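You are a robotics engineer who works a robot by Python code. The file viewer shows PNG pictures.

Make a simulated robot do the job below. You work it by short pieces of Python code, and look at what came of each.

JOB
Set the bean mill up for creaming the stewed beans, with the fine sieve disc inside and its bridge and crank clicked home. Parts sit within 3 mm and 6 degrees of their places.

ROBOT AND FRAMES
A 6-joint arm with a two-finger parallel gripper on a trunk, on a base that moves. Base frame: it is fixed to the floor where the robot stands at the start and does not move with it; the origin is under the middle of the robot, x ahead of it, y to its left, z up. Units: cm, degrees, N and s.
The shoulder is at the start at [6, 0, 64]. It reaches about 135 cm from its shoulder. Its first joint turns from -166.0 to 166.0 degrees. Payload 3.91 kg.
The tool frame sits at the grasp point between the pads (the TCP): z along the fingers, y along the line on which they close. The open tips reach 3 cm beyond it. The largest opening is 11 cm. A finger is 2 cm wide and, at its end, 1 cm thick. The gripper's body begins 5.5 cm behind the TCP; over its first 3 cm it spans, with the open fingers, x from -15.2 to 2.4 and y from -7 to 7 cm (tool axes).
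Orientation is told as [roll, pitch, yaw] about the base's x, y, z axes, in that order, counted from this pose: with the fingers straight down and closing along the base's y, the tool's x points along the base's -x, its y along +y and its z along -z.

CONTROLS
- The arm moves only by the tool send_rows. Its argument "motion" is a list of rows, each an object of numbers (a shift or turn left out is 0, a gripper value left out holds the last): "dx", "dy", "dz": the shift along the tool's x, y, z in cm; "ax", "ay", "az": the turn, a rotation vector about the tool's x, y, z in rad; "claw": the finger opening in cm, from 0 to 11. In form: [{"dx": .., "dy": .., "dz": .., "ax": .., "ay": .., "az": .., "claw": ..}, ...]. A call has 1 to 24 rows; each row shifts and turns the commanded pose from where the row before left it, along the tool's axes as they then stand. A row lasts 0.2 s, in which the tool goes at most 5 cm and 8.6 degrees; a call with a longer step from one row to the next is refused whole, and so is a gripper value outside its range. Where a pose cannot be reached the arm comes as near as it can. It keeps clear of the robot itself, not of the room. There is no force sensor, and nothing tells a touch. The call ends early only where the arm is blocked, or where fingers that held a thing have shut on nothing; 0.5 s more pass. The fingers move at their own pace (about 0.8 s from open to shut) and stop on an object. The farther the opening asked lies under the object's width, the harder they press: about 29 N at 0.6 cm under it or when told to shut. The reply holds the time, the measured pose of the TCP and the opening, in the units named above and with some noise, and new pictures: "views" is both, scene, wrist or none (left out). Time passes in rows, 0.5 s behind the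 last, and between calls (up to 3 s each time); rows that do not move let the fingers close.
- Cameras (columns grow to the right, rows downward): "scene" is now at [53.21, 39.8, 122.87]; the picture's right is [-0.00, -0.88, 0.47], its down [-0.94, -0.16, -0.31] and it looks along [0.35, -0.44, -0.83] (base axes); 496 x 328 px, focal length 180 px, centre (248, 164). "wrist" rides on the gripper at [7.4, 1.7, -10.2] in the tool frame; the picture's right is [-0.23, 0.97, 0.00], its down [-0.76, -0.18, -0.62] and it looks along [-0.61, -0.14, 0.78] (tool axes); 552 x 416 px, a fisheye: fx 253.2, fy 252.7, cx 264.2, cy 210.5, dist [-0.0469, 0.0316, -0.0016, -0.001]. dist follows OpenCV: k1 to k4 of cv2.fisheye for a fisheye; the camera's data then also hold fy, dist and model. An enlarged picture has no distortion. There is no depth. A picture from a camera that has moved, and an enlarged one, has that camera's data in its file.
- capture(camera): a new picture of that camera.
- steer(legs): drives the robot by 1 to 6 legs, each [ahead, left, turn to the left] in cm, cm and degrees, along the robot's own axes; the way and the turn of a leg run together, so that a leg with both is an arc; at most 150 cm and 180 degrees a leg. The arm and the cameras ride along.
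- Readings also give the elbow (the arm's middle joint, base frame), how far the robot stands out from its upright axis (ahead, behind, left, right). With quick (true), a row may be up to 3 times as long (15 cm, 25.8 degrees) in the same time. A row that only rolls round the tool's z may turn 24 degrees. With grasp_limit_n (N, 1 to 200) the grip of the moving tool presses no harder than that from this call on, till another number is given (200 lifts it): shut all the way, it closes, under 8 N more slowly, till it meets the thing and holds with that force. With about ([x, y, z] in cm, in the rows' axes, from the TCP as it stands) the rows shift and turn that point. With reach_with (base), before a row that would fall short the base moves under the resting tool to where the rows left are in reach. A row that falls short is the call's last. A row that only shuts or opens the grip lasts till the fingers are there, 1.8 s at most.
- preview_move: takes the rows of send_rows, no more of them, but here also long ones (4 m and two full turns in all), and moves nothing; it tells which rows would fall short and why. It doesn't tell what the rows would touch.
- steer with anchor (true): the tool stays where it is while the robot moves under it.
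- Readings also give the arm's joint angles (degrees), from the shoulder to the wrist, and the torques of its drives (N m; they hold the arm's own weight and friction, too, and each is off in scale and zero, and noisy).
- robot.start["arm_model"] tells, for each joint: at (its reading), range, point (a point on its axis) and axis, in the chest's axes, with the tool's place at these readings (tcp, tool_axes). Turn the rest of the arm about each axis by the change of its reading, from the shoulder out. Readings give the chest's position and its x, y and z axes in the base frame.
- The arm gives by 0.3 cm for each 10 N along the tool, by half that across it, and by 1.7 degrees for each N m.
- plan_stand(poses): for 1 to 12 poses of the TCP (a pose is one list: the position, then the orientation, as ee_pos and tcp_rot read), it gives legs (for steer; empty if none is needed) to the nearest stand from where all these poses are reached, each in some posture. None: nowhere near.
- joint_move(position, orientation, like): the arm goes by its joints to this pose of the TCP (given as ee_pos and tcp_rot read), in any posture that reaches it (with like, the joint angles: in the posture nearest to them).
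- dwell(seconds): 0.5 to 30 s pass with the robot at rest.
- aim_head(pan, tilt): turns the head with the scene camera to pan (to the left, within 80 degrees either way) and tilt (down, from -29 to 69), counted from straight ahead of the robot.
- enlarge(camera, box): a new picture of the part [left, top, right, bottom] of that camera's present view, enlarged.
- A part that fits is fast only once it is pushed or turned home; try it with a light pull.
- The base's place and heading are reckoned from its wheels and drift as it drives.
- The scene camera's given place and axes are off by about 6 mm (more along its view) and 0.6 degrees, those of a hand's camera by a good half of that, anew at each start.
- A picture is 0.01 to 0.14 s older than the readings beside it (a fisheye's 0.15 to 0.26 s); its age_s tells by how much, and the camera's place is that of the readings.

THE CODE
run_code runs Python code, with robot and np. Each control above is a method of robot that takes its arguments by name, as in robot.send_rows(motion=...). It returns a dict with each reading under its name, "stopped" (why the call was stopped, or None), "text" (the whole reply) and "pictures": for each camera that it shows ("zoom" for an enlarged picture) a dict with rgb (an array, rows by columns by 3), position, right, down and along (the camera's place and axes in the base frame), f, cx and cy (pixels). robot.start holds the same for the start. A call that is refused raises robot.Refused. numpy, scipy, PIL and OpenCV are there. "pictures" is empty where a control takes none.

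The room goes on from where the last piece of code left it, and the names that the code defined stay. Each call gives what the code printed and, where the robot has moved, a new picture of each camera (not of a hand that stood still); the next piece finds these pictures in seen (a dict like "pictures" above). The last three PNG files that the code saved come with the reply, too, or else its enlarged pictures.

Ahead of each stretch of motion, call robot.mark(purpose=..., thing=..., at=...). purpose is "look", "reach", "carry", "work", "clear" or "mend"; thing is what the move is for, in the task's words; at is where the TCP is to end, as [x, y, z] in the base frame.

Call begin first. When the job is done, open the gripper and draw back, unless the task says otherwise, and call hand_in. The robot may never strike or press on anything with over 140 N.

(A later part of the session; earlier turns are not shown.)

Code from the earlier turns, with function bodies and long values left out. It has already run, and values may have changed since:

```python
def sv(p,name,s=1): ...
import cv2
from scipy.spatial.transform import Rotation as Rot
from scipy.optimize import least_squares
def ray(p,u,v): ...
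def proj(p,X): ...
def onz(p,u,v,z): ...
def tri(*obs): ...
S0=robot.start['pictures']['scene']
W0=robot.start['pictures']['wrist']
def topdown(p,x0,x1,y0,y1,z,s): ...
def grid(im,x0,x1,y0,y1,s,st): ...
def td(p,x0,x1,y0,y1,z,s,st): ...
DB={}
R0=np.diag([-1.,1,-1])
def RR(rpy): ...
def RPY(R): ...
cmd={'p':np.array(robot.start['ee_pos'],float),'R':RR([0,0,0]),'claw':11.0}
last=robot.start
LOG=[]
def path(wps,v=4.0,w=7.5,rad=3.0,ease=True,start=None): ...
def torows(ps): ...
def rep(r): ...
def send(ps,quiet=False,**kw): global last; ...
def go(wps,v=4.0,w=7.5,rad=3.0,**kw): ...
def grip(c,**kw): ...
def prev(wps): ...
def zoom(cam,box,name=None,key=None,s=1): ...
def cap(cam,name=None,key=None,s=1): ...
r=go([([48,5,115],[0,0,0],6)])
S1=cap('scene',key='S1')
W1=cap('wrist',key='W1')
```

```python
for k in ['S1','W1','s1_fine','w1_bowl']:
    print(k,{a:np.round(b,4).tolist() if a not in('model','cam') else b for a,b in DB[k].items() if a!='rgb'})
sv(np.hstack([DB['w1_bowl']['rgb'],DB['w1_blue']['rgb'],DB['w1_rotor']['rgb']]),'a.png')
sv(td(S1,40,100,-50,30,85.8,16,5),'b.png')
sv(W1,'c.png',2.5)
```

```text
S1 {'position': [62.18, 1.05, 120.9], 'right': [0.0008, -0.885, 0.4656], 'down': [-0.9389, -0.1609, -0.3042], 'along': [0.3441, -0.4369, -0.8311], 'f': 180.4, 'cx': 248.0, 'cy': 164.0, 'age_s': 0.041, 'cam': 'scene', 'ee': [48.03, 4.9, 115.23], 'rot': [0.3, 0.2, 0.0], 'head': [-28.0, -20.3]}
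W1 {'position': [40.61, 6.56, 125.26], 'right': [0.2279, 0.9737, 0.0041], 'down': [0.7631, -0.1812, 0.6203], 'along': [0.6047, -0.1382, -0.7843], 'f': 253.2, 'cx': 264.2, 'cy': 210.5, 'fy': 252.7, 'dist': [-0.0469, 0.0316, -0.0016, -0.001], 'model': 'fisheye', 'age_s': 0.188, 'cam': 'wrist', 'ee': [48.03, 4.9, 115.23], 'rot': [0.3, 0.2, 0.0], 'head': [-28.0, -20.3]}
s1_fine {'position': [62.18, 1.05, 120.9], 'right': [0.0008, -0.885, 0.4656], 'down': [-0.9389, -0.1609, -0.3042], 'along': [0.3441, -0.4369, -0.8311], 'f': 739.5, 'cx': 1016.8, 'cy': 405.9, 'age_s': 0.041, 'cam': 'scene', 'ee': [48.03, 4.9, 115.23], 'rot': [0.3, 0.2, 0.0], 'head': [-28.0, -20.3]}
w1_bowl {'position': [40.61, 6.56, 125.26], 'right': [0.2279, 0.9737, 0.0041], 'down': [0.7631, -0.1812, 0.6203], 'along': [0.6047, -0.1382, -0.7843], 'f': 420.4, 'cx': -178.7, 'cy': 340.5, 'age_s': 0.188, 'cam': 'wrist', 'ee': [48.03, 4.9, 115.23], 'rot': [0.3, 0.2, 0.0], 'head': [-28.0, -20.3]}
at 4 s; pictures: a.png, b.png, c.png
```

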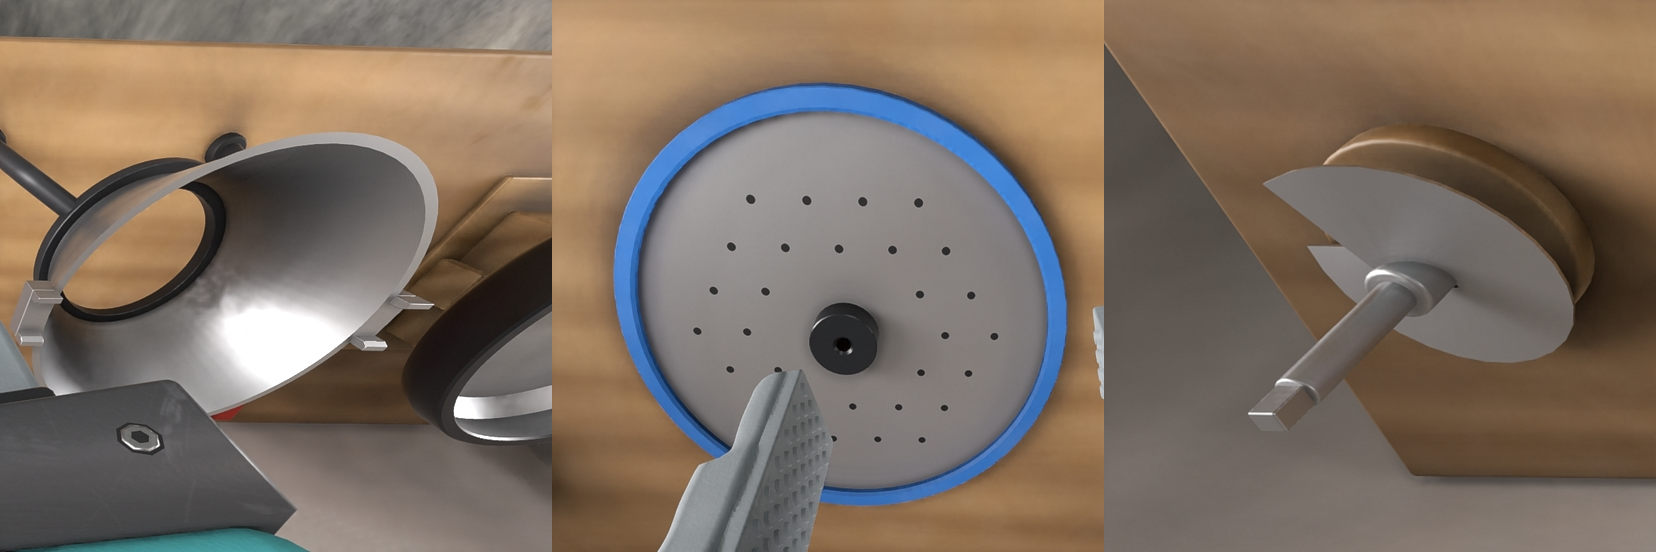

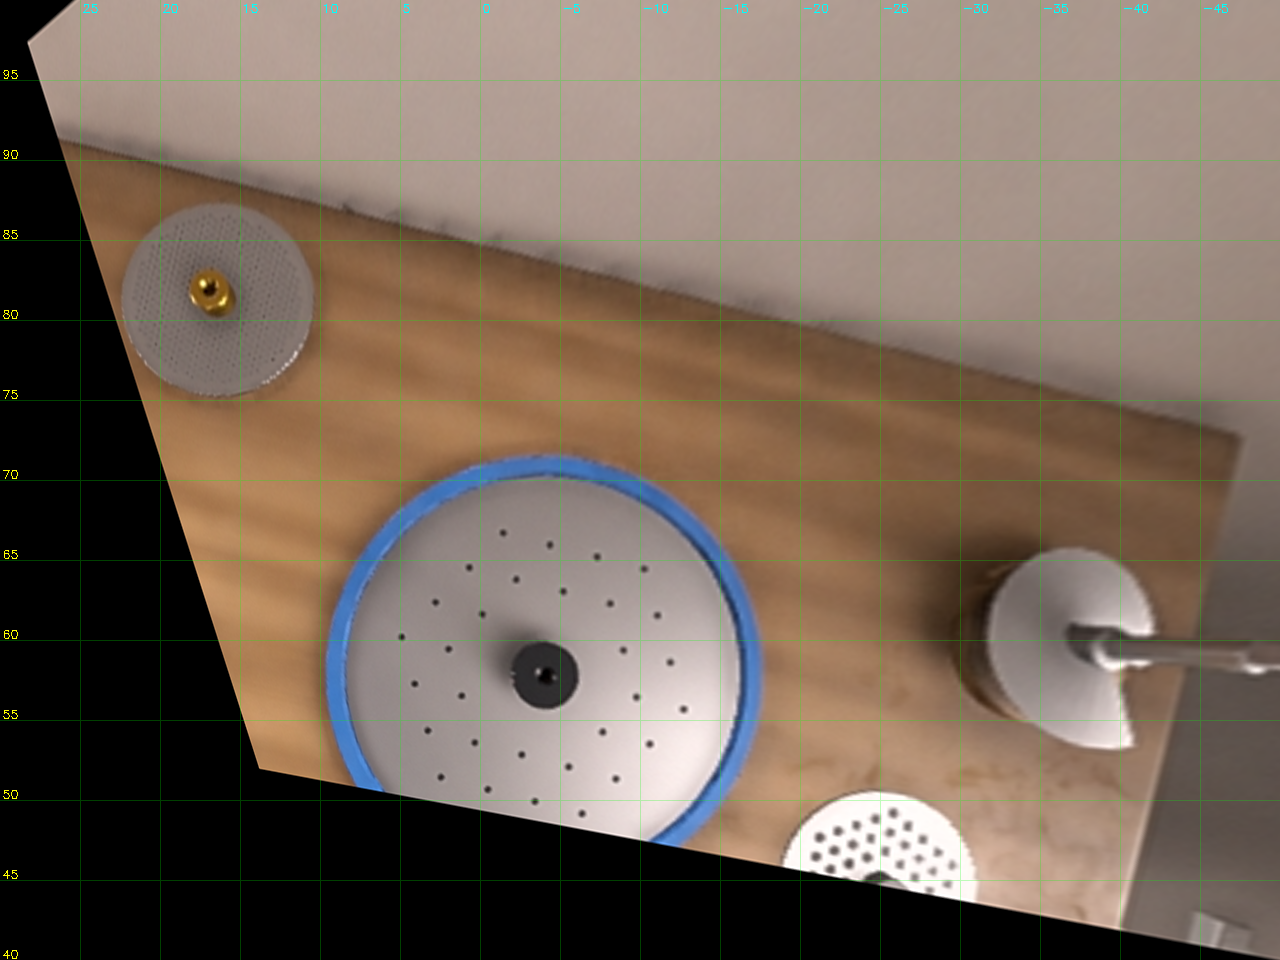

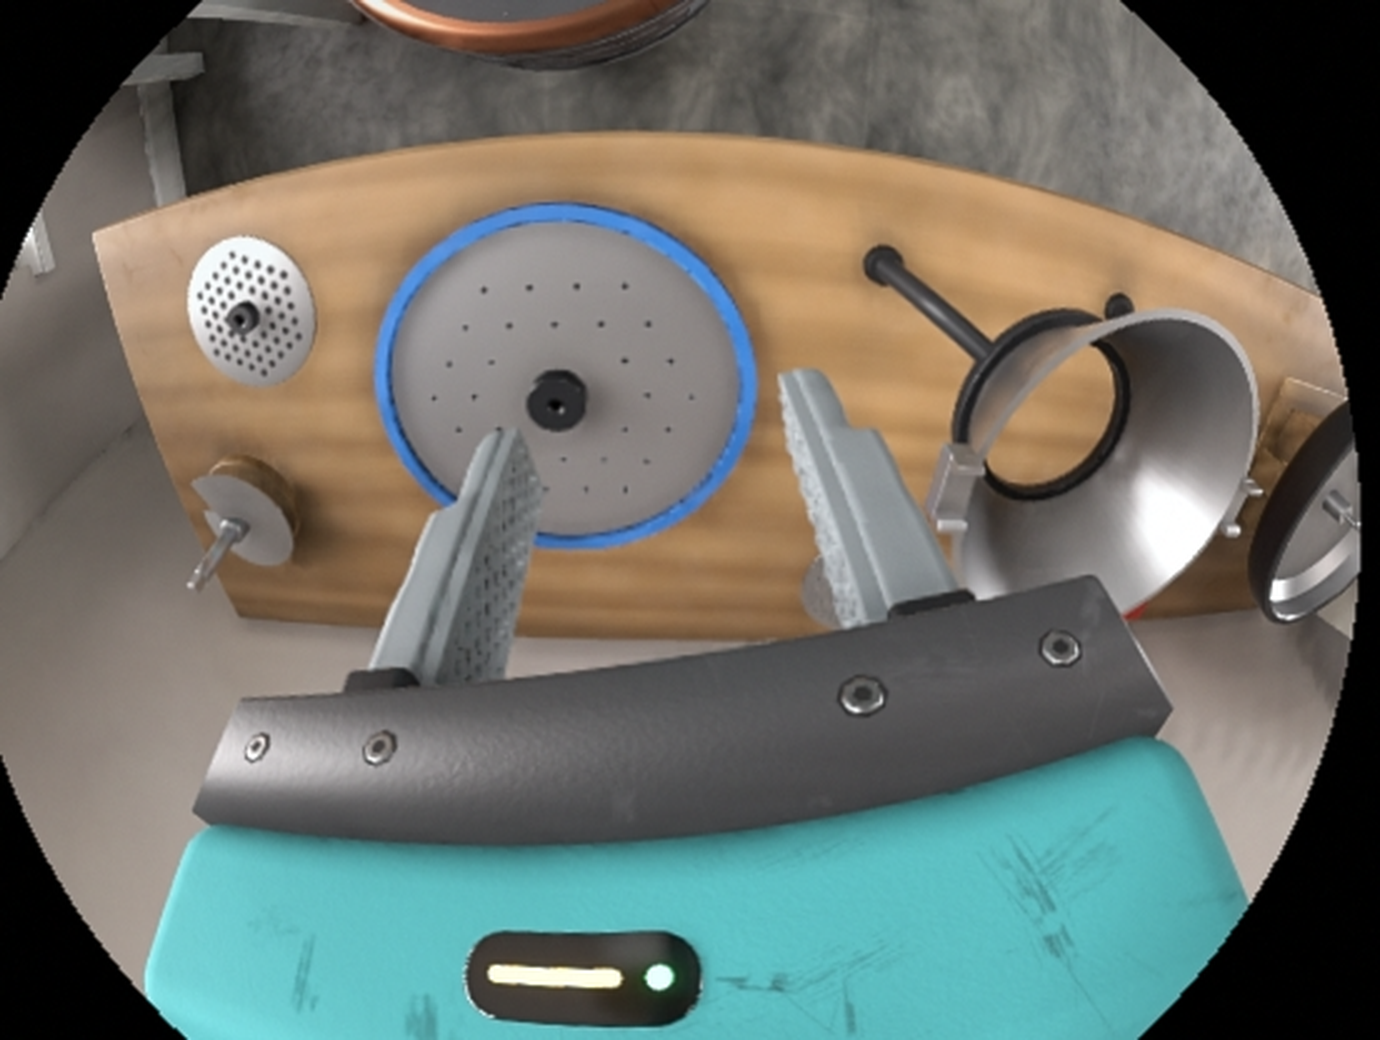

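```python
zoom('scene',[300,165,496,295],'z1.png','s1_corner',2)
zoom('wrist',[5,140,115,265],'z2.png','w1_corner',1.5)
zoom('wrist',[10,20,100,120],'z3.png','w1_corner2',1.5)
zoom('scene',[296,165,379,220],None,'s1_tc',2)
zoom('scene',[240,273,323,328],None,'s1_disc',2)
```

```text
at 4 s; pictures: z1.png, z2.png, z3.png
```

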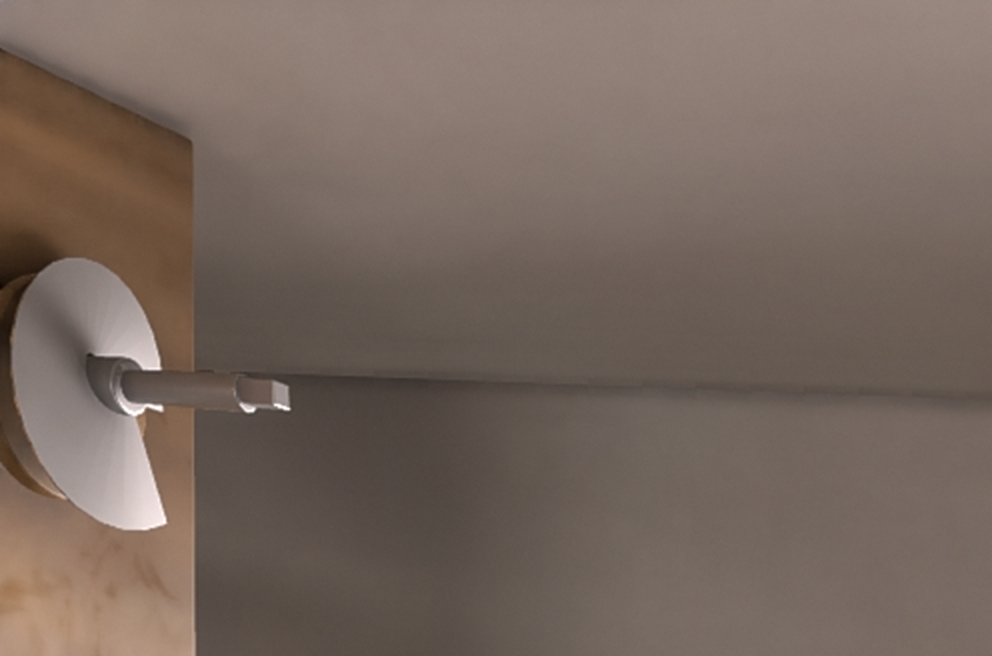

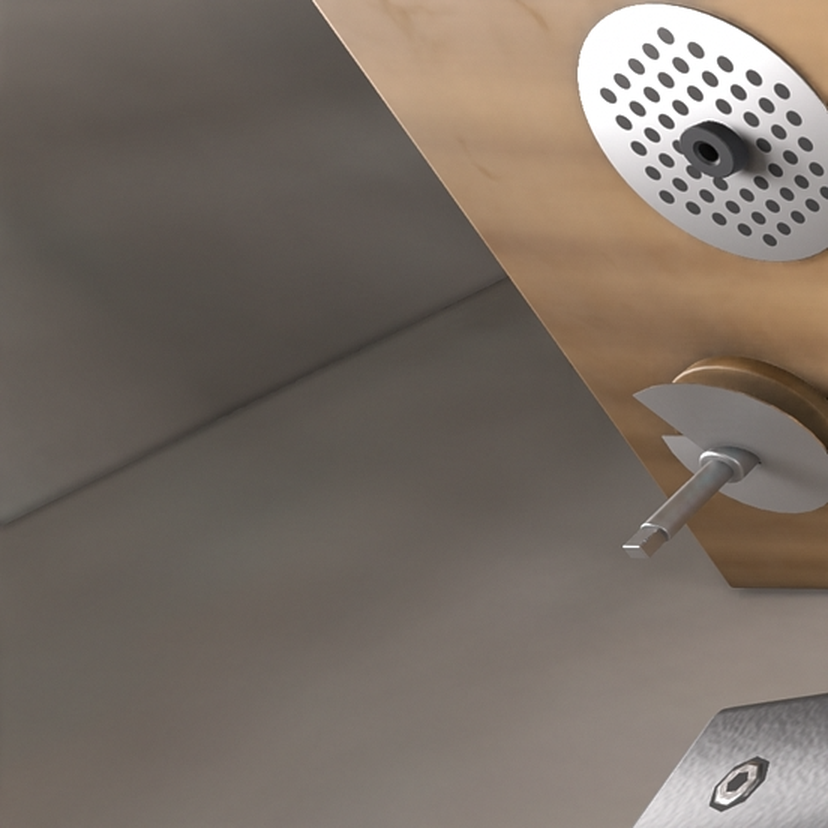

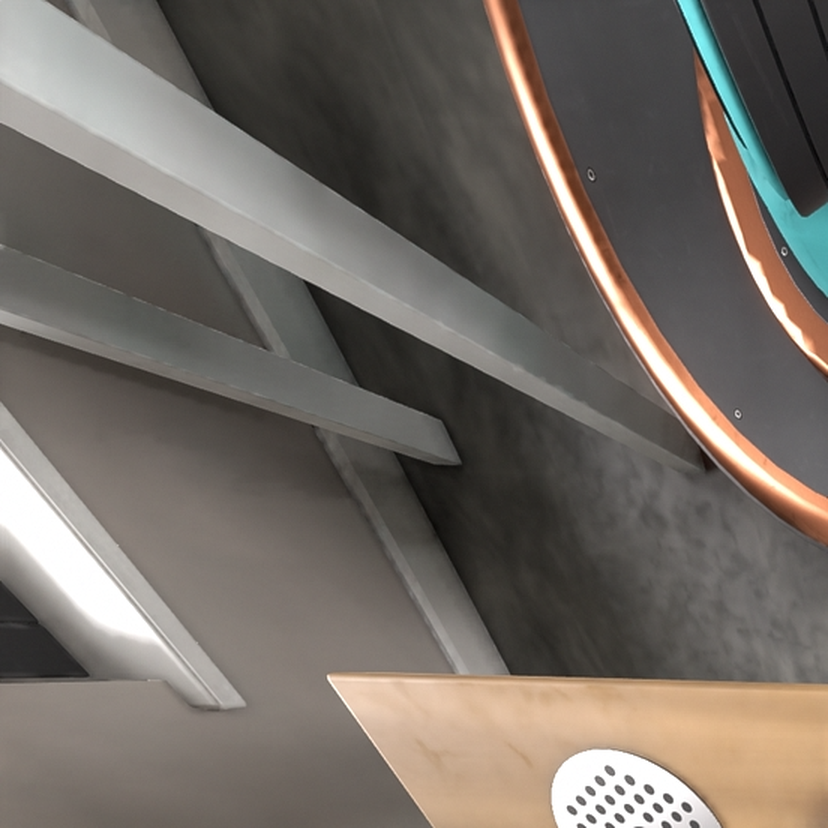

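```python
from scipy import ndimage as ndi
def blobs(p,sig,thr=12):
    g=cv2.cvtColor(p['rgb'],cv2.COLOR_RGB2GRAY).astype(float)
    L=ndi.gaussian_laplace(g,sig)*sig**2
    m=(L==ndi.maximum_filter(L,int(4*sig)+1))&(L>thr)
    out=[]
    for v,u in zip(*np.nonzero(m)):
        if 2<u<g.shape[1]-3 and 2<v<g.shape[0]-3:
            a,b,c=L[v,u-1],L[v,u],L[v,u+1];du=.5*(a-c)/(a-2*b+c);hxx=a-2*b+c
            a,b,c=L[v-1,u],L[v,u],L[v+1,u];dv=.5*(a-c)/(a-2*b+c);hyy=a-2*b+c
            hxy=(L[v+1,u+1]+L[v-1,u-1]-L[v+1,u-1]-L[v-1,u+1])/4
            if (hxx*hyy-hxy**2)/(hxx+hyy)**2>0.17: out.append((u+du+.5,v+dv+.5,L[v,u]))
    return np.array(out)
ims=[]
for k,sig in [('s1_blue',2),('w1_blue',3),('s0_earR',2.7),('w0_right',1.3),('S0',.8)]:
    p=DB[k];b=blobs(p,sig,10)
    X=np.array([onz(p,u,v,86.0) for u,v,_ in b]); d=np.linalg.norm(X[:,:2]-[58,-4.5],axis=1)
    b=b[(d>4)&(d<10.5)];X=X[(d>4)&(d<10.5)]
    p['dots']=b
    print(k,len(b),[tuple(np.round(x[:2],1).tolist()) for x in X])
sv(np.hstack([DB['w0_right']['rgb'],DB['w0_bowl']['rgb']]),'a.png',1.5)
sv(np.hstack([DB['s0_rotor']['rgb'],DB['s1_tc']['rgb']]),'b.png',2)
sv(DB['w1_bowl'],'c.png',2)
```

```text
s1_blue 23 [(66.6, -1.5), (65.9, -4.4), (65.1, -7.3), (64.5, 0.6), (64.4, -10.3), (63.7, -2.3), (63.0, -5.2), (62.3, 2.7), (62.2, -8.2), (61.6, -0.2), (61.5, -11.1), (59.3, -9.0), (59.4, 1.9), (58.6, -11.9), (56.4, -9.8), (55.6, -12.7), (54.2, -7.7), (53.5, -10.6), (54.3, 3.2), (52.1, -5.6), (51.3, -8.5), (51.5, 2.3), (50.7, -0.6)]
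w1_blue 32 [(49.1, -7.1), (49.9, -4.1), (50.6, -1.1), (51.4, 1.9), (51.3, -9.2), (52.1, -6.2), (52.8, -3.2), (53.6, -0.3), (54.4, 2.7), (53.5, -11.4), (54.3, -8.4), (56.6, 0.6), (57.3, 3.6), (55.7, -13.5), (56.5, -10.5), (59.5, 1.4), (60.3, 4.4), (58.7, -12.7), (59.4, -9.7), (61.7, -0.8), (60.0, -8.4), (62.5, 2.2), (62.2, -8.6), (63.2, -5.9), (64.0, -2.9), (64.7, 0.1), (63.6, -8.6), (65.0, -9.1), (65.4, -8.0), (66.1, -5.1), (66.9, -2.1), (66.5, -9.1)]
s0_earR 14 [(66.9, -4.8), (66.0, -2.6), (66.4, -6.6), (65.1, -7.8), (64.3, -10.7), (62.9, -5.7), (62.2, -8.6), (61.4, -1.4), (61.4, -11.6), (60.5, -1.1), (59.2, -9.5), (58.5, -12.4), (56.3, -10.3), (55.6, -13.3)]
w0_right 10 [(50.1, -5.4), (53.8, -1.6), (53.8, -12.7), (56.8, -11.9), (59.0, -14.1), (59.8, -11.1), (62.0, -13.2), (62.7, -10.2), (63.5, -7.2), (65.7, -9.4)]
S0 22 [(66.4, -2.6), (62.8, -5.7), (62.2, -8.6), (60.9, -1.6), (61.4, -11.6), (58.7, 1.1), (59.2, -9.5), (58.5, -12.3), (56.4, 0.7), (56.4, -10.3), (55.6, -13.3), (54.3, 2.9), (54.1, -8.2), (53.5, -0.2), (53.4, -11.2), (52.7, -3.1), (52.0, -6.1), (51.3, 2.0), (51.3, -8.9), (50.6, -1.0), (49.8, -4.0), (49.1, -6.9)]
at 4 s; pictures: a.png, b.png, c.png
```

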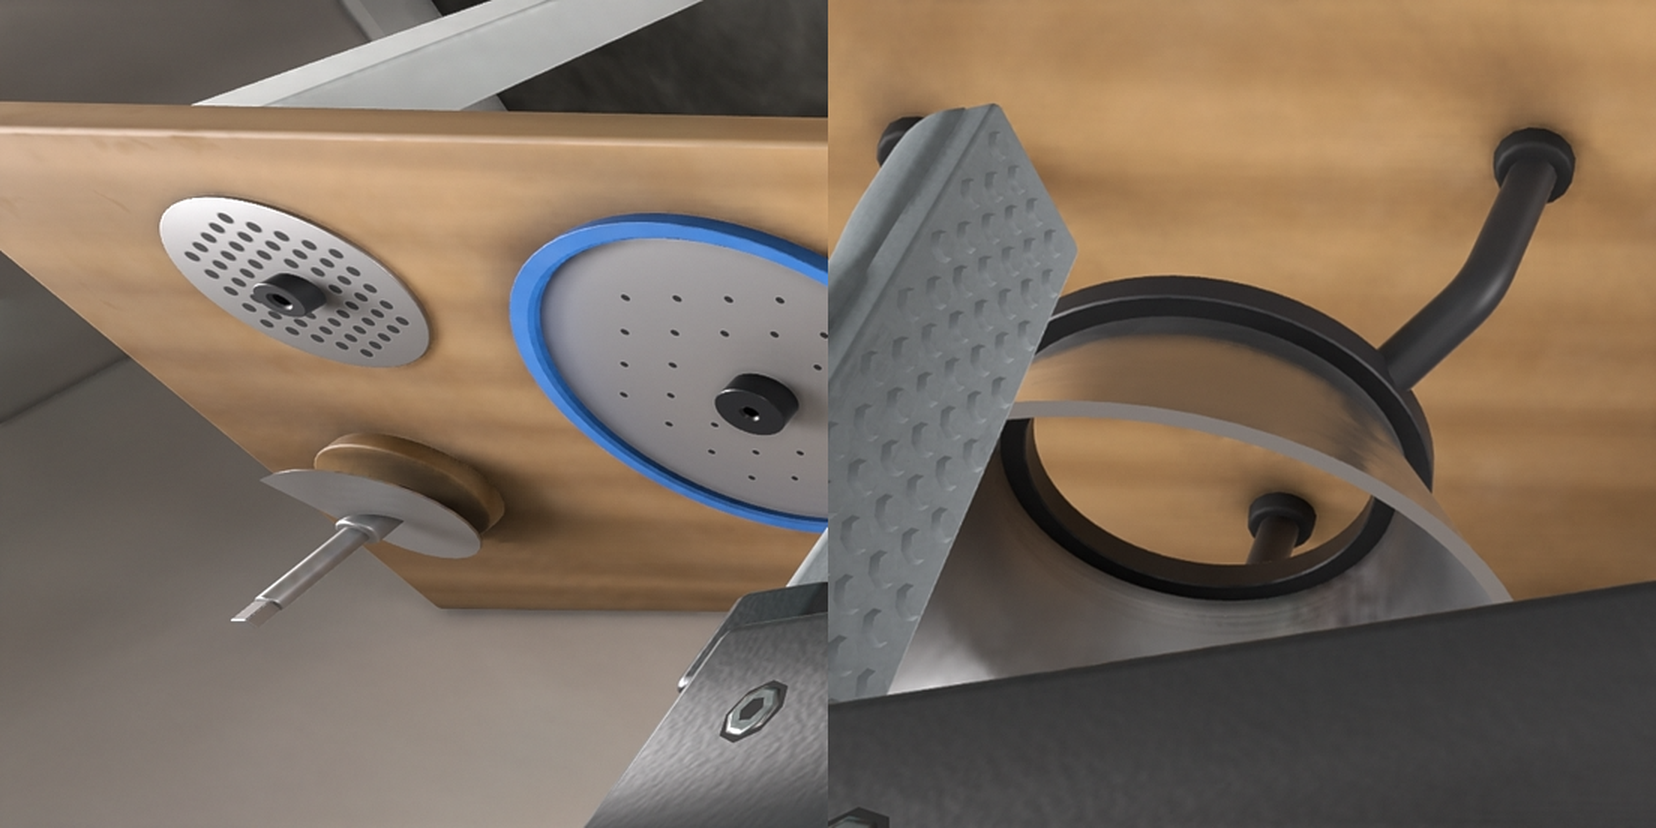

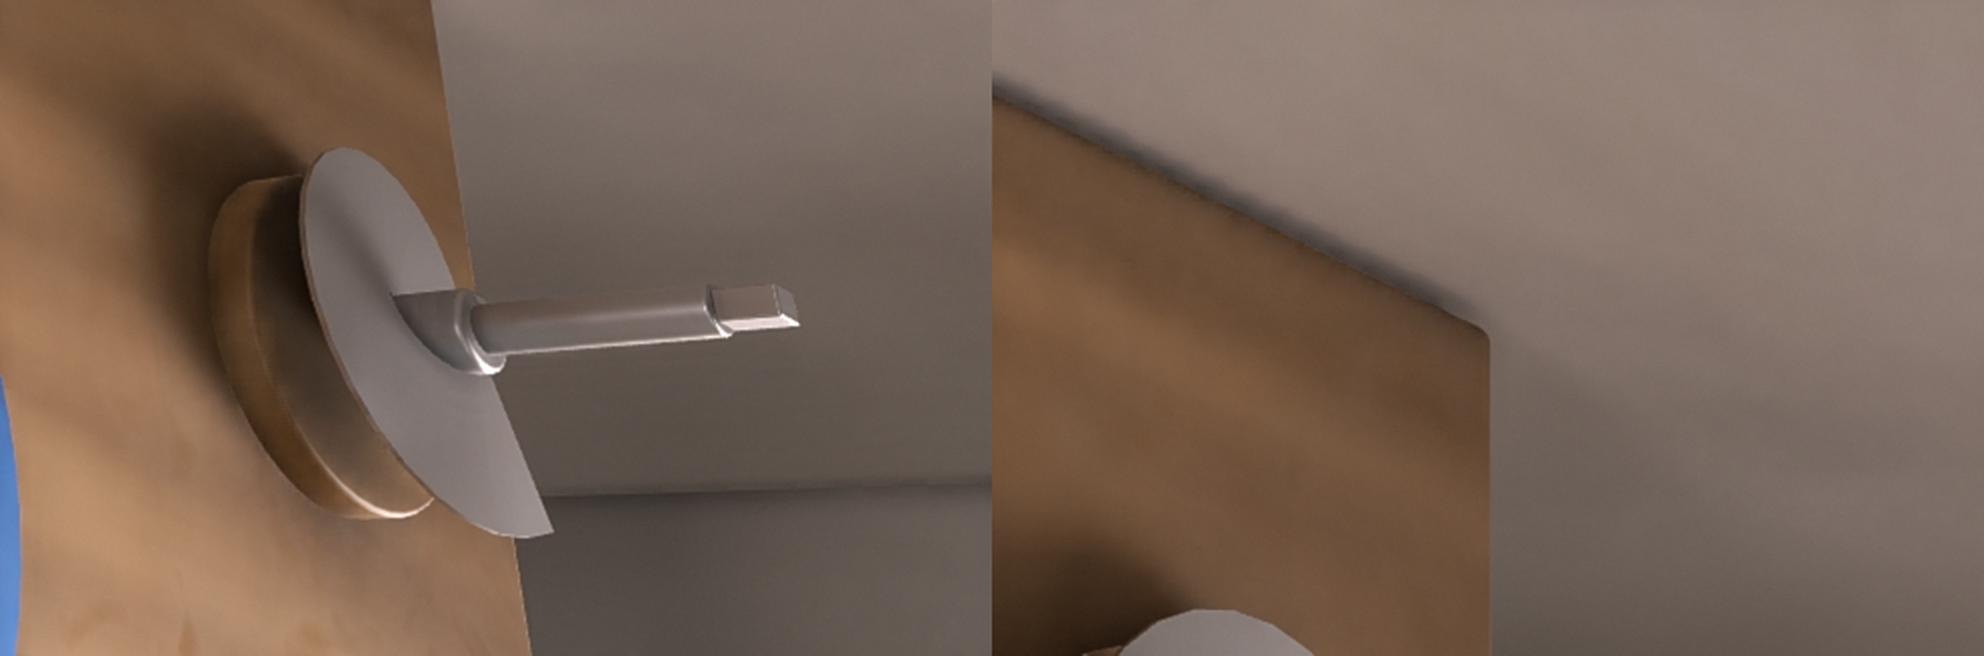

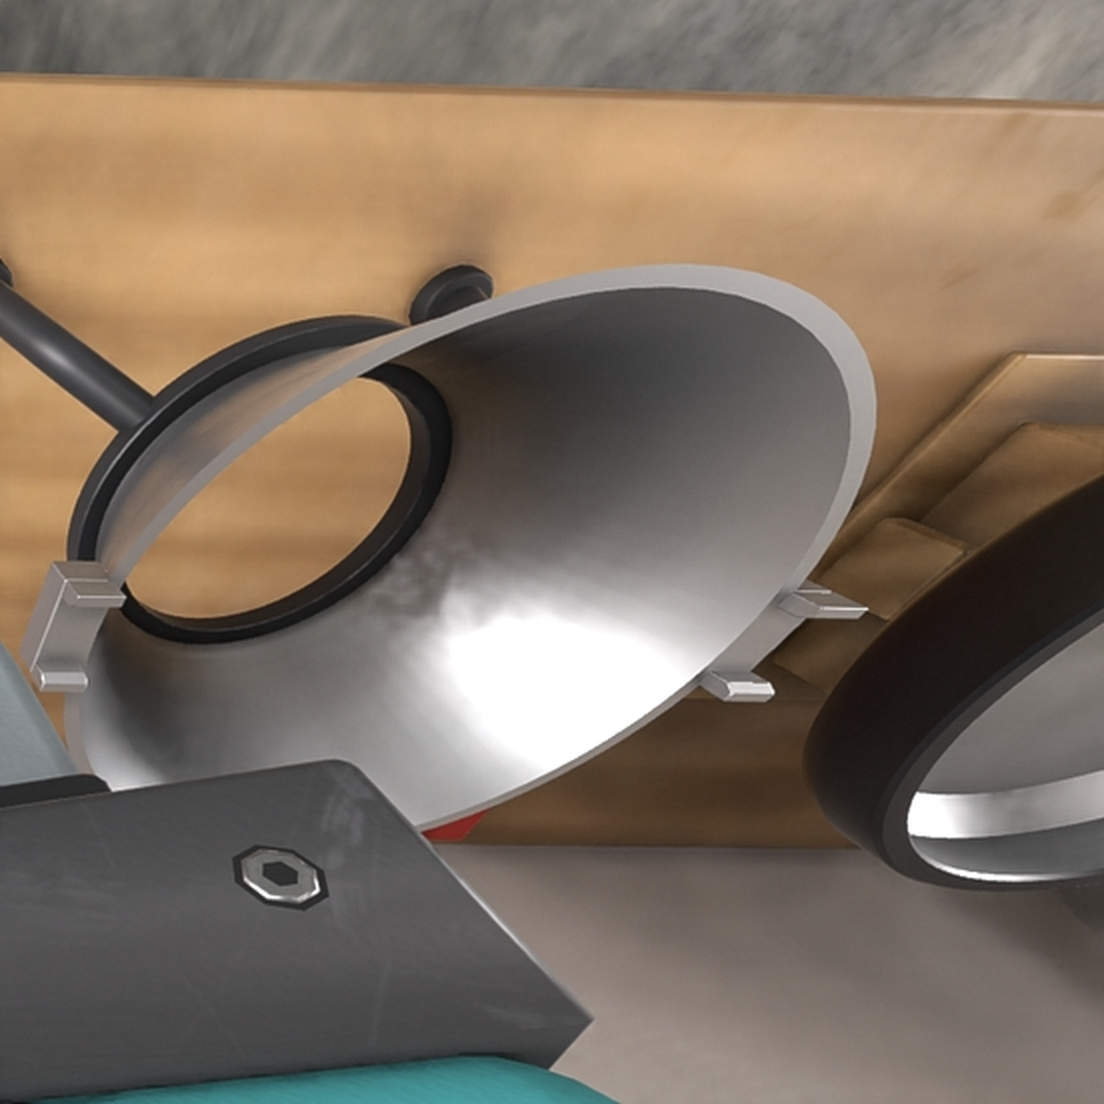

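```python
CAL={'scene':np.zeros(6),'wrist':np.zeros(6)}
def cal(p,C=None):
    if isinstance(p,str): p=DB[p]
    c=(C or CAL)[p['cam']]
    A=np.c_[p['right'],p['down'],p['along']];U,_,Vt=np.linalg.svd(A);A=U@Vt
    B=A@Rot.from_rotvec(np.radians(c[3:6])).as_matrix()
    q=dict(p);q['position']=p['position']+A@c[:3];q['right'],q['down'],q['along']=B.T
    return q
def topdown(p,x0,x1,y0,y1,z,s):
    xs=np.arange(x1,x0,-1/s);ys=np.arange(y1,y0,-1/s)
    X,Y=np.meshgrid(xs,ys,indexing='ij')
    P=np.c_[X.ravel(),Y.ravel(),np.full(X.size,z)]
    uv=(proj(p,P)-.5).astype(np.float32)
    if p.get('model')!='fisheye': uv[(P-p['position'])@p['along']<=0]=-10
    return cv2.remap(p['rgb'],uv[:,0].reshape(X.shape),uv[:,1].reshape(X.shape),cv2.INTER_CUBIC)
def rays(p,uv):
    uv=np.atleast_2d(np.array(uv,float))
    if p.get('model')=='fisheye': return np.array([ray(p,*x)[1] for x in uv])
    d=np.outer((uv[:,0]-p['cx'])/p['f'],p['right'])+np.outer((uv[:,1]-p['cy'])/p['f'],p['down'])+p['along']
    return d/np.linalg.norm(d,axis=1)[:,None]
def onzs(p,uv,z):
    d=rays(p,uv);return p['position']+d*((z-p['position'][2])/d[:,2])[:,None]
def circ(c,r,a): return np.c_[c[0]+r*np.cos(a),c[1]+r*np.sin(a),np.full(len(a),c[2])]
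def circres(p,uv,c,r):
    X=onzs(p,uv,c[2]);a=np.arctan2(X[:,1]-c[1],X[:,0]-c[0])
    u0=proj(p,circ(c,r,a));t=proj(p,circ(c,r,a+.001))-u0;t/=np.linalg.norm(t,axis=1)[:,None]
    e=uv-u0;return e[:,0]*t[:,1]-e[:,1]*t[:,0]
def edges(p,u0,n,win=4,thr=6):
    im=cv2.GaussianBlur(p['rgb'].astype(np.float32),(0,0),.7);H,W=im.shape[:2];s=np.arange(-win,win+.01,.125);out=[]
    for a,b in zip(u0,n):
        q=a+s[:,None]*b
        if q.min()<2 or q[:,0].max()>W-2 or q[:,1].max()>H-2: continue
        pr=np.array([ndi.map_coordinates(im[...,k],[q[:,1]-.5,q[:,0]-.5],order=1) for k in range(3)])
        g=np.linalg.norm(ndi.gaussian_filter1d(pr,4,axis=1,order=1,mode='nearest'),axis=0)*8
        i=g.argmax()
        if g[i]>thr and 4<i<len(s)-5: out.append(q[i])
    return np.array(out).reshape(-1,2)
def circedges(p,c,r,win=4,thr=6,a0=0,a1=360,n=72):
    a=np.radians(np.linspace(a0,a1,n,endpoint=False));u0=proj(p,circ(c,r,a));t=proj(p,circ(c,r,a+.001))-u0;t/=np.linalg.norm(t,axis=1)[:,None]
    return edges(p,u0,np.c_[t[:,1],-t[:,0]],win,thr)
def draw(p,curves=(),pts=(),s=2):
    im=cv2.resize(p['rgb'],None,fx=s,fy=s,interpolation=cv2.INTER_CUBIC)
    for X in curves: cv2.polylines(im,[np.round((proj(p,X)*s-.5)*16).astype(np.int32)],False,(0,255,0),1,cv2.LINE_AA,4)
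    for u in pts: cv2.circle(im,(int((u[0]*s-.5)*16),int((u[1]*s-.5)*16)),24,(255,0,255),-1,cv2.LINE_AA,4)
    return im
AA=np.linspace(0,2*np.pi,120)
PT={} # name -> list of (key,u,v,sigma)
def addpt(n,k,u,v,s=1,sg=.7): PT.setdefault(n,[]).append((k,u/s,v/s,sg))
def hexpos(i,j,g): 
    a=np.radians(g[3]);return np.array([g[0]+g[4]*(i*np.cos(a)+j*np.cos(a+np.pi/3)),g[1]+g[4]*(i*np.sin(a)+j*np.sin(a+np.pi/3)),g[2]])
DOT={}
def matchdots(k,g,tol=.45):
    p=cal(k);IJ=[(i,j) for i in range(-4,5) for j in range(-4,5) if 3<=i*i+i*j+j*j<=9]
    G=np.array([hexpos(i,j,g) for i,j in IJ]);X=onzs(p,DB[k]['dots'][:,:2],g[2]);out=[]
    for x,b in zip(X,DB[k]['dots']):
        d=np.linalg.norm(G-x,axis=1)
        if d.min()<tol: out.append((*IJ[d.argmin()],b[0],b[1]))
    DOT[k]=np.array(out);print(k,len(out))
for k,y in [('s1_blue',-3.95),('w1_blue',-4.55),('s0_earR',-4.4),('w0_right',-5.9),('S0',-4.4)]: matchdots(k,[58,y,86,76,3.03])
addpt('blade','s0_rotor',553,532,2);addpt('blade','s1_rotor',563,618,2);addpt('blade','w0_right',261,481,1.5);addpt('blade','w1_rotor',159,183)
addpt('rtop','s0_rotor',800,325,2);addpt('rtop','s1_rotor',833,370,2);addpt('rtop','w0_right',230,620,1.5);addpt('rtop','w1_rotor',144,413)
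addpt('tc','s1_tc',498,333,2,2);addpt('tc','w0_right',440,608,1.5,1);addpt('tc','w1_corner',732,586,1.5,1);addpt('tc','S0',1172,545,3,1)
addpt('tf','w1_corner2',328,679,1.5,1);addpt('tf','S0',1228,914,3,1)
addpt('earL1','s0_earL',495,139,2,1);addpt('earL1','w1_bowl',768,701,2,1)
addpt('earL2','s0_earL',343,428,2,1);addpt('earL2','w1_bowl',868,609,2,1)
addpt('earR1','s0_earR',465,418,2,1);addpt('earR1','w1_bowl',124,597,2,1)
CI={} # name -> dict(c,r,obs{key:uv})
XP={};GRID=np.array([58,-4,86,76,3.0])
def BA(verbose=True):
    global GRID
    names=list(PT);cn=list(CI)
    for n in names:
        if n not in XP: XP[n]=tri(*[(cal(k),u,v) for k,u,v,_ in PT[n]])[0]
    cams=list(CAL);nc=6*len(cams)
    x0=np.concatenate([CAL[c] for c in cams]+[GRID]+[XP[n] for n in names]+[np.r_[CI[n]['c'],CI[n]['r']] for n in cn])
    keys=set(DOT)|{o[0] for n in names for o in PT[n]}|{k for n in cn for k in CI[n]['obs']}
    def f(x,det=False):
        C={c:x[6*i:6*i+6] for i,c in enumerate(cams)};P={k:cal(k,C) for k in keys};g=x[nc:nc+5];R={}
        for c in cams: R['prior',c]=C[c]/(np.array([.25,.25,.35,.3,.3,.3]) if c=='wrist' else np.array([.4,.4,.7,.5,.5,.5]))
        a=np.radians(g[3])
        for k,D in DOT.items():
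            G=np.c_[g[0]+g[4]*(D[:,0]*np.cos(a)+D[:,1]*np.cos(a+np.pi/3)),g[1]+g[4]*(D[:,0]*np.sin(a)+D[:,1]*np.sin(a+np.pi/3)),np.full(len(D),g[2])]
            R['dots',k]=(proj(P[k],G)-D[:,2:]).ravel()/.7
        o=nc+5
        for n in names:
            for k,u,v,sg in PT[n]: R[n,k]=(proj(P[k],x[o:o+3])[0]-[u,v])/sg
            o+=3
        for n in cn:
            for k,uv in CI[n]['obs'].items(): R[n,k]=circres(P[k],uv,x[o:o+3],x[o+3])/1.0
            o+=4
        for n,fn in EXTRA.items(): R['extra',n]=fn(C)
        return R if det else np.concatenate(list(R.values()))
    s=least_squares(f,x0,loss='soft_l1');x=s.x
    sd=np.sqrt(np.diag(np.linalg.pinv(s.jac.T@s.jac)))
    for i,c in enumerate(cams): CAL[c]=x[6*i:6*i+6];print(c,CAL[c],'+-',sd[6*i:6*i+6])
    GRID=x[nc:nc+5];o=nc+5;print('grid',np.round(GRID,3).tolist())
    for n in names: XP[n]=x[o:o+3];print(n,XP[n],sd[o:o+3]);o+=3
    for n in cn: CI[n]['c']=x[o:o+3];CI[n]['r']=x[o+3];print(n,x[o:o+4],sd[o:o+4]);o+=4
    if verbose: print({k:round(float(np.sqrt(np.mean(v**2))),2) for k,v in f(x,True).items()})
EXTRA={}
BA()
```

```text
s1_blue 23
w1_blue 28
s0_earR 9
w0_right 10
S0 19
scene [ 0.53  0.26 -0.6   0.39 -0.4   0.18] +- [0.3  0.27 0.4  0.16 0.07 0.1 ]
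wrist [0.16 0.   0.22 0.21 0.3  0.02] +- [0.3  0.23 0.41 0.15 0.08 0.06]
grid [57.691, -3.922, 86.706, 75.779, 3.003]
blade [ 54.2  -35.87  90.37] [0.31 0.32 0.38]
rtop [ 59.1  -34.78  97.63] [0.3  0.32 0.38]
tc [ 72.63 -47.95  85.9 ] [0.34 0.48 0.46]
tf [ 31.22 -37.77  85.75] [0.35 0.74 0.68]
earL1 [ 65.65  38.3  104.44] [0.31 0.31 0.37]
earL2 [ 62.26  39.18 104.41] [0.3  0.31 0.37]
earR1 [ 56.83  17.61 104.32] [0.31 0.31 0.36]
{('prior', 'scene'): 0.84, ('prior', 'wrist'): 0.62, ('dots', 's1_blue'): 0.55, ('dots', 'w1_blue'): 1.02, ('dots', 's0_earR'): 0.36, ('dots', 'w0_right'): 0.69, ('dots', 'S0'): 0.17, ('blade', 's0_rotor'): 0.31, ('blade', 's1_rotor'): 1.3, ('blade', 'w0_right'): 1.67, ('blade', 'w1_rotor'): 1.98, ('rtop', 's0_rotor'): 0.07, ('rtop', 's1_rotor'): 1.62, ('rtop', 'w0_right'): 0.37, ('rtop', 'w1_rotor'): 1.48, ('tc', 's1_tc'): 0.8, ('tc', 'w0_right'): 0.19, ('tc', 'w1_corner'): 1.25, ('tc', 'S0'): 0.12, ('tf', 'w1_corner2'): 0.03, ('tf', 'S0'): 0.12, ('earL1', 's0_earL'): 0.19, ('earL1', 'w1_bowl'): 1.3, ('earL2', 's0_earL'): 0.2, ('earL2', 'w1_bowl'): 1.39, ('earR1', 's0_earR'): 0.26, ('earR1', 'w1_bowl'): 0.96}
at 4 s; pictures: none, as the robot has not moved
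```

```python
def vline(*obs):
    A=[];b=[]
    for k,u,v in obs:
        o,d=ray(cal(k),u,v);n=np.array([-d[1],d[0]]);n/=np.linalg.norm(n);A.append(n);b.append(n@o[:2])
    A=np.array(A);b=np.array(b);x=np.linalg.lstsq(A,b,rcond=None)[0];return x,A@x-b
wc,res=vline(('s1_corner',350/2,376/2),('s1_corner',700/2,389/2),('w1_corner',500/1.5,280/1.5),('w1_corner',200/1.5,425/1.5),('s0_rotor',560/2,495/2),('s0_rotor',900/2,484/2),('w0_right',120/1.5,358/1.5),('w0_right',5/1.5,420/1.5))
a=np.radians(GRID[3]);tv=np.array([np.cos(a),np.sin(a)]);nv=np.array([tv[1],-tv[0]])
print(wc,res,'wall n',wc@nv,'table edge n',XP['tc'][:2]@nv)
for k,u,v in [('s1_fine',590/2,2/2),('s1_fine',990/2,197/2),('s0_crank',350/2,3/2),('s0_crank',990/2,388/2)]:
    X=onz(cal(k),u,v,86.2);print(X,X[:2]@nv)
def fitcirc(obs,c,r,fixz=False,fixr=False):
    def f(x): return np.r_[np.concatenate([circres(cal(k),uv,x[:3],x[3]) for k,uv in obs.items()]),(x[2]-c[2])*(1000 if fixz else 0),(x[3]-r)*(1000 if fixr else 0)]
    s=least_squares(f,np.r_[c,r],loss='soft_l1');return s.x,np.median(abs(s.fun))
A_=lambda l,s:np.array(l,float)/s
x,e=fitcirc({'s1_fine':A_([(40,310),(420,58),(896,360),(520,599),(760,150),(200,520),(130,140)],2)},[81,16,86.4],6,fixz=True);print('disc',x,e,x[:2]@nv)
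uv=circedges(cal('s1_fine'),x[:3],x[3],3);x,e=fitcirc({'s1_fine':uv},x[:3],6,fixz=True);print('disc',x,e,x[:2]@nv);disc=x;disc_uv=uv
for z in [87.3,87.6,87.9,88.2]:
    print(fitcirc({'s1_fine2':A_([(345,290),(455,225),(598,315),(490,384),(390,360),(560,255)],2)},[81,16,z],1.2,fixz=True))
x,e=fitcirc({'w1_bowl':A_([(690,264),(877,400),(500,297),(300,396),(600,751),(850,512),(64,720)],2),'w0_bowl':A_([(1100-828,401),(1300-828,440),(1490-828,571)],1.5),'S0':A_([(531,495),(710,301),(943,560),(780,762)],3)},[62,27,103],11);print('rim',x,e);rim=x
x,e=fitcirc({'w1_bowl':A_([(452,430),(205,644),(350,598),(430,375),(130,612)],2),'w0_bowl':A_([(1228-828,601),(1001-828,440),(1370-828,555),(1080-828,555)],1.5),'S0':A_([(604,540),(690,447),(795,560),(710,652)],3)},[62,27,94],6);print('seat',x,e);seat=x
# hand outline in tool frame
def handpose(p):
    p=DB[p] if isinstance(p,str) else p
    return p['ee'],RR(p['rot'])
e,R=handpose('W1')
for u,v in [(242,698),(192,810),(1098,577),(1172,710),(195,835),(145,975),(1185,750),(1248,900)]:
    o,d=ray(cal('W1'),u/2.5,v/2.5);o=R.T@(o-e);d=R.T@d
    print((u,v),[o+d*(x-o[0])/d[0] for x in (1.6,2.0,2.4)])
```

```text
[  57.5  -111.81] [ 0.04  0.06 -0.    0.14 -0.08 -0.1   0.05 -0.11] wall n 83.20933110843109 table edge n 82.18403811302194
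[89.24 17.56 86.2 ] 82.18951549213402
[87.21  9.9  86.2 ] 82.10569502611517
[95.11 40.95 86.2 ] 82.13501060032505
[91.32 26.36 86.2 ] 82.04155116822244
disc [81.17 16.56 86.4   6.08] 0.3584903232017093 74.61024525470432
disc [81.14 16.56 86.4   6.08] 0.15068999232033076 74.5841067020038
(array([81.29, 16.67, 87.3 ,  1.21]), np.float64(0.047597798539906616))
(array([81.12, 16.53, 87.6 ,  1.2 ]), np.float64(0.04759762821795422))
(array([80.95, 16.39, 87.9 ,  1.19]), np.float64(0.04759779007109744))
(array([80.78, 16.25, 88.2 ,  1.18]), np.float64(0.047597682556851345))
rim [ 61.1   27.33 103.57  10.66] 0.5690939008641863
seat [61.04 27.43 95.62  6.1 ] 0.5527980440643145
(242, 698) [array([ 1.6 , -6.51, -5.  ]), array([ 2.  , -5.93, -5.34]), array([ 2.4 , -5.34, -5.68])]
(192, 810) [array([ 1.6 , -6.56, -7.19]), array([ 2.  , -5.97, -7.37]), array([ 2.4 , -5.38, -7.56])]
(1098, 577) [array([ 1.6 ,  6.22, -5.14]), array([ 2.  ,  5.91, -5.47]), array([ 2.4,  5.6, -5.8])]
(1172, 710) [array([ 1.6 ,  6.16, -7.26]), array([ 2.  ,  5.85, -7.44]), array([ 2.4 ,  5.55, -7.62])]
(195, 835) [array([ 1.6 , -6.24, -7.59]), array([ 2.  , -5.68, -7.75]), array([ 2.4 , -5.11, -7.9 ])]
(145, 975) [array([ 1.6 , -6.32, -9.86]), array([ 2.  , -5.74, -9.86]), array([ 2.4 , -5.17, -9.86])]
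(1185, 750) [array([ 1.6 ,  6.06, -7.77]), array([ 2.  ,  5.76, -7.91]), array([ 2.4 ,  5.47, -8.06])]
(1248, 900) [array([ 1.6 ,  6.02, -9.54]), array([ 2.  ,  5.72, -9.56]), array([ 2.4 ,  5.43, -9.58])]
at 4 s; pictures: none, as the robot has not moved
```

```python
for k,p in DB.items():
    if p['cam']=='scene': p['cam']='scene0'
CAL['scene0']=CAL['scene'].copy()
robot.mark(purpose='look',thing='fine sieve disc',at=[48,5,115])
last=robot.aim_head(pan=0,tilt=40);print(last['text'])
S2=cap('scene','a.png','S2',2.5);W2=cap('wrist',None,'W2')
for k in ['S2','W2']:
    print(k,{a:np.round(b,4).tolist() if a not in('model','cam') else b for a,b in DB[k].items() if a!='rgb'})
```

```text
time_s: 5.5
ee_pos: [48.03, 4.9, 115.24]
tcp_rot: [0.3, 0.2, 0.0]
finger_gap: 5.9
joint angles: [-6.5, -15.3, 0.0, 96.0, 0.2, 99.3, 6.6]
joint torques: [0.46, -8.16, -2.31, -22.94, 0.33, -0.04, -0.44]
elbow: [-4.98, -1.48, 122.47]
robot x, y, heading: [0.06, -0.15, 0.0]
stands out: [59.1, 30.5, 30.5, 30.5]
chest position: [6.08, -0.03, 64.04]
chest axes: [[1.0, 0.0, -0.0017], [0.0, 1.0, -0.0001], [0.0017, 0.0001, 1.0]]
head pan, tilt: [-4.6, 29.9]
cut short: leg 1
S2 {'position': [53.91, 4.12, 118.58], 'right': [-0.0001, -0.9971, 0.0759], 'down': [-0.8658, 0.0381, 0.499], 'along': [-0.5004, -0.0657, -0.8633], 'f': 180.4, 'cx': 248.0, 'cy': 164.0, 'age_s': 0.023, 'cam': 'scene', 'ee': [48.03, 4.9, 115.24], 'rot': [0.3, 0.2, 0.0], 'head': [-4.6, 29.9]}
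W2 {'position': [40.61, 6.56, 125.27], 'right': [0.2279, 0.9737, 0.0041], 'down': [0.7632, -0.1812, 0.6203], 'along': [0.6047, -0.1382, -0.7844], 'f': 253.2, 'cx': 264.2, 'cy': 210.5, 'fy': 252.7, 'dist': [-0.0469, 0.0316, -0.0016, -0.001], 'model': 'fisheye', 'age_s': 0.204, 'cam': 'wrist', 'ee': [48.03, 4.9, 115.24], 'rot': [0.3, 0.2, 0.0], 'head': [-4.6, 29.9]}
at 5 s; pictures: scene, wrist, a.png
```

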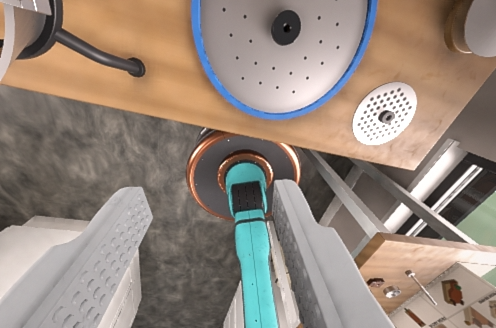

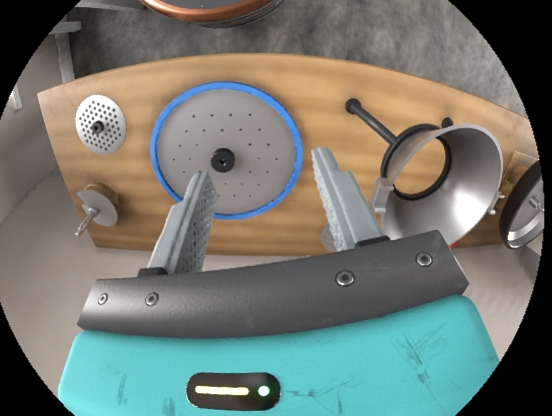

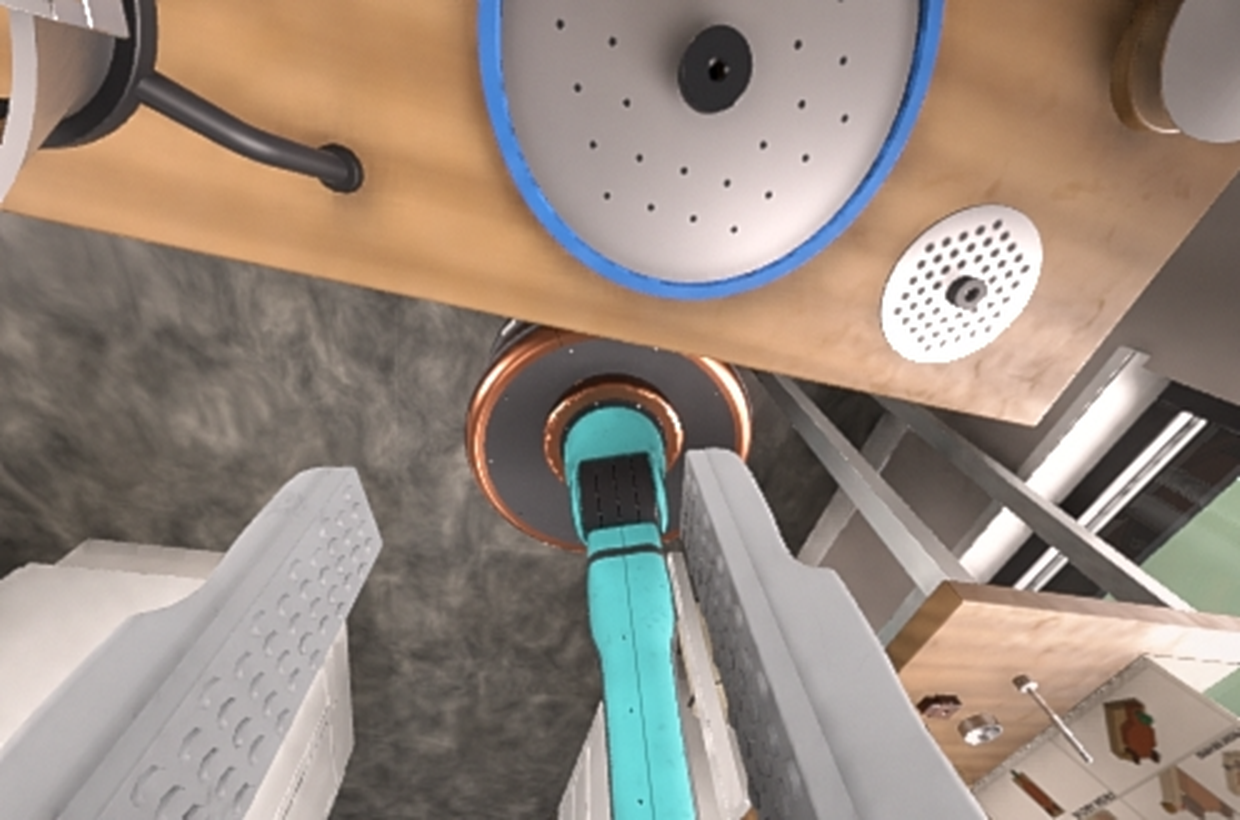

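```python
print({k:v for k,v in last.items() if k not in('pictures','text')})
zoom('scene',[185,0,385,130],None,'s2_blue')
zoom('scene',[335,78,440,148],None,'s2_disc')
zoom('scene',[0,0,150,100],None,'s2_bowl')
zoom('scene',[372,140,455,195],None,'s2_tf')
a=zoom('scene',[95,175,178,230],None,'s2_fL');b=zoom('scene',[250,172,333,227],None,'s2_fR')
c=zoom('wrist',[165,160,235,230],None,'w2_fR');d=zoom('wrist',[295,135,365,205],None,'w2_fL')
sv(np.hstack([a['rgb'],b['rgb']]),'a.png',2)
sv(np.hstack([c['rgb'],d['rgb']]),'b.png',1.5)
sv(np.hstack([DB['s2_bowl']['rgb'],DB['s2_tf']['rgb']]),'c.png',2)
```

```text
{'stopped': None, 'time_s': 5.5, 'ee_pos': [48.03, 4.9, 115.24], 'tcp_rot': [0.3, 0.2, 0.0], 'finger_gap': 5.9, 'joint angles': [-6.5, -15.3, 0.0, 96.0, 0.2, 99.3, 6.6], 'joint torques': [0.46, -8.16, -2.31, -22.94, 0.33, -0.04, -0.44], 'elbow': [-4.98, -1.48, 122.47], 'robot x, y, heading': [0.06, -0.15, 0.0], 'stands out': [59.1, 30.5, 30.5, 30.5], 'chest position': [6.08, -0.03, 64.04], 'chest axes': [[1.0, 0.0, -0.0017], [0.0, 1.0, -0.0001], [0.0017, 0.0001, 1.0]], 'head pan, tilt': [-4.6, 29.9], 'cut short': 'leg 1'}
at 5 s; pictures: a.png, b.png, c.png
```

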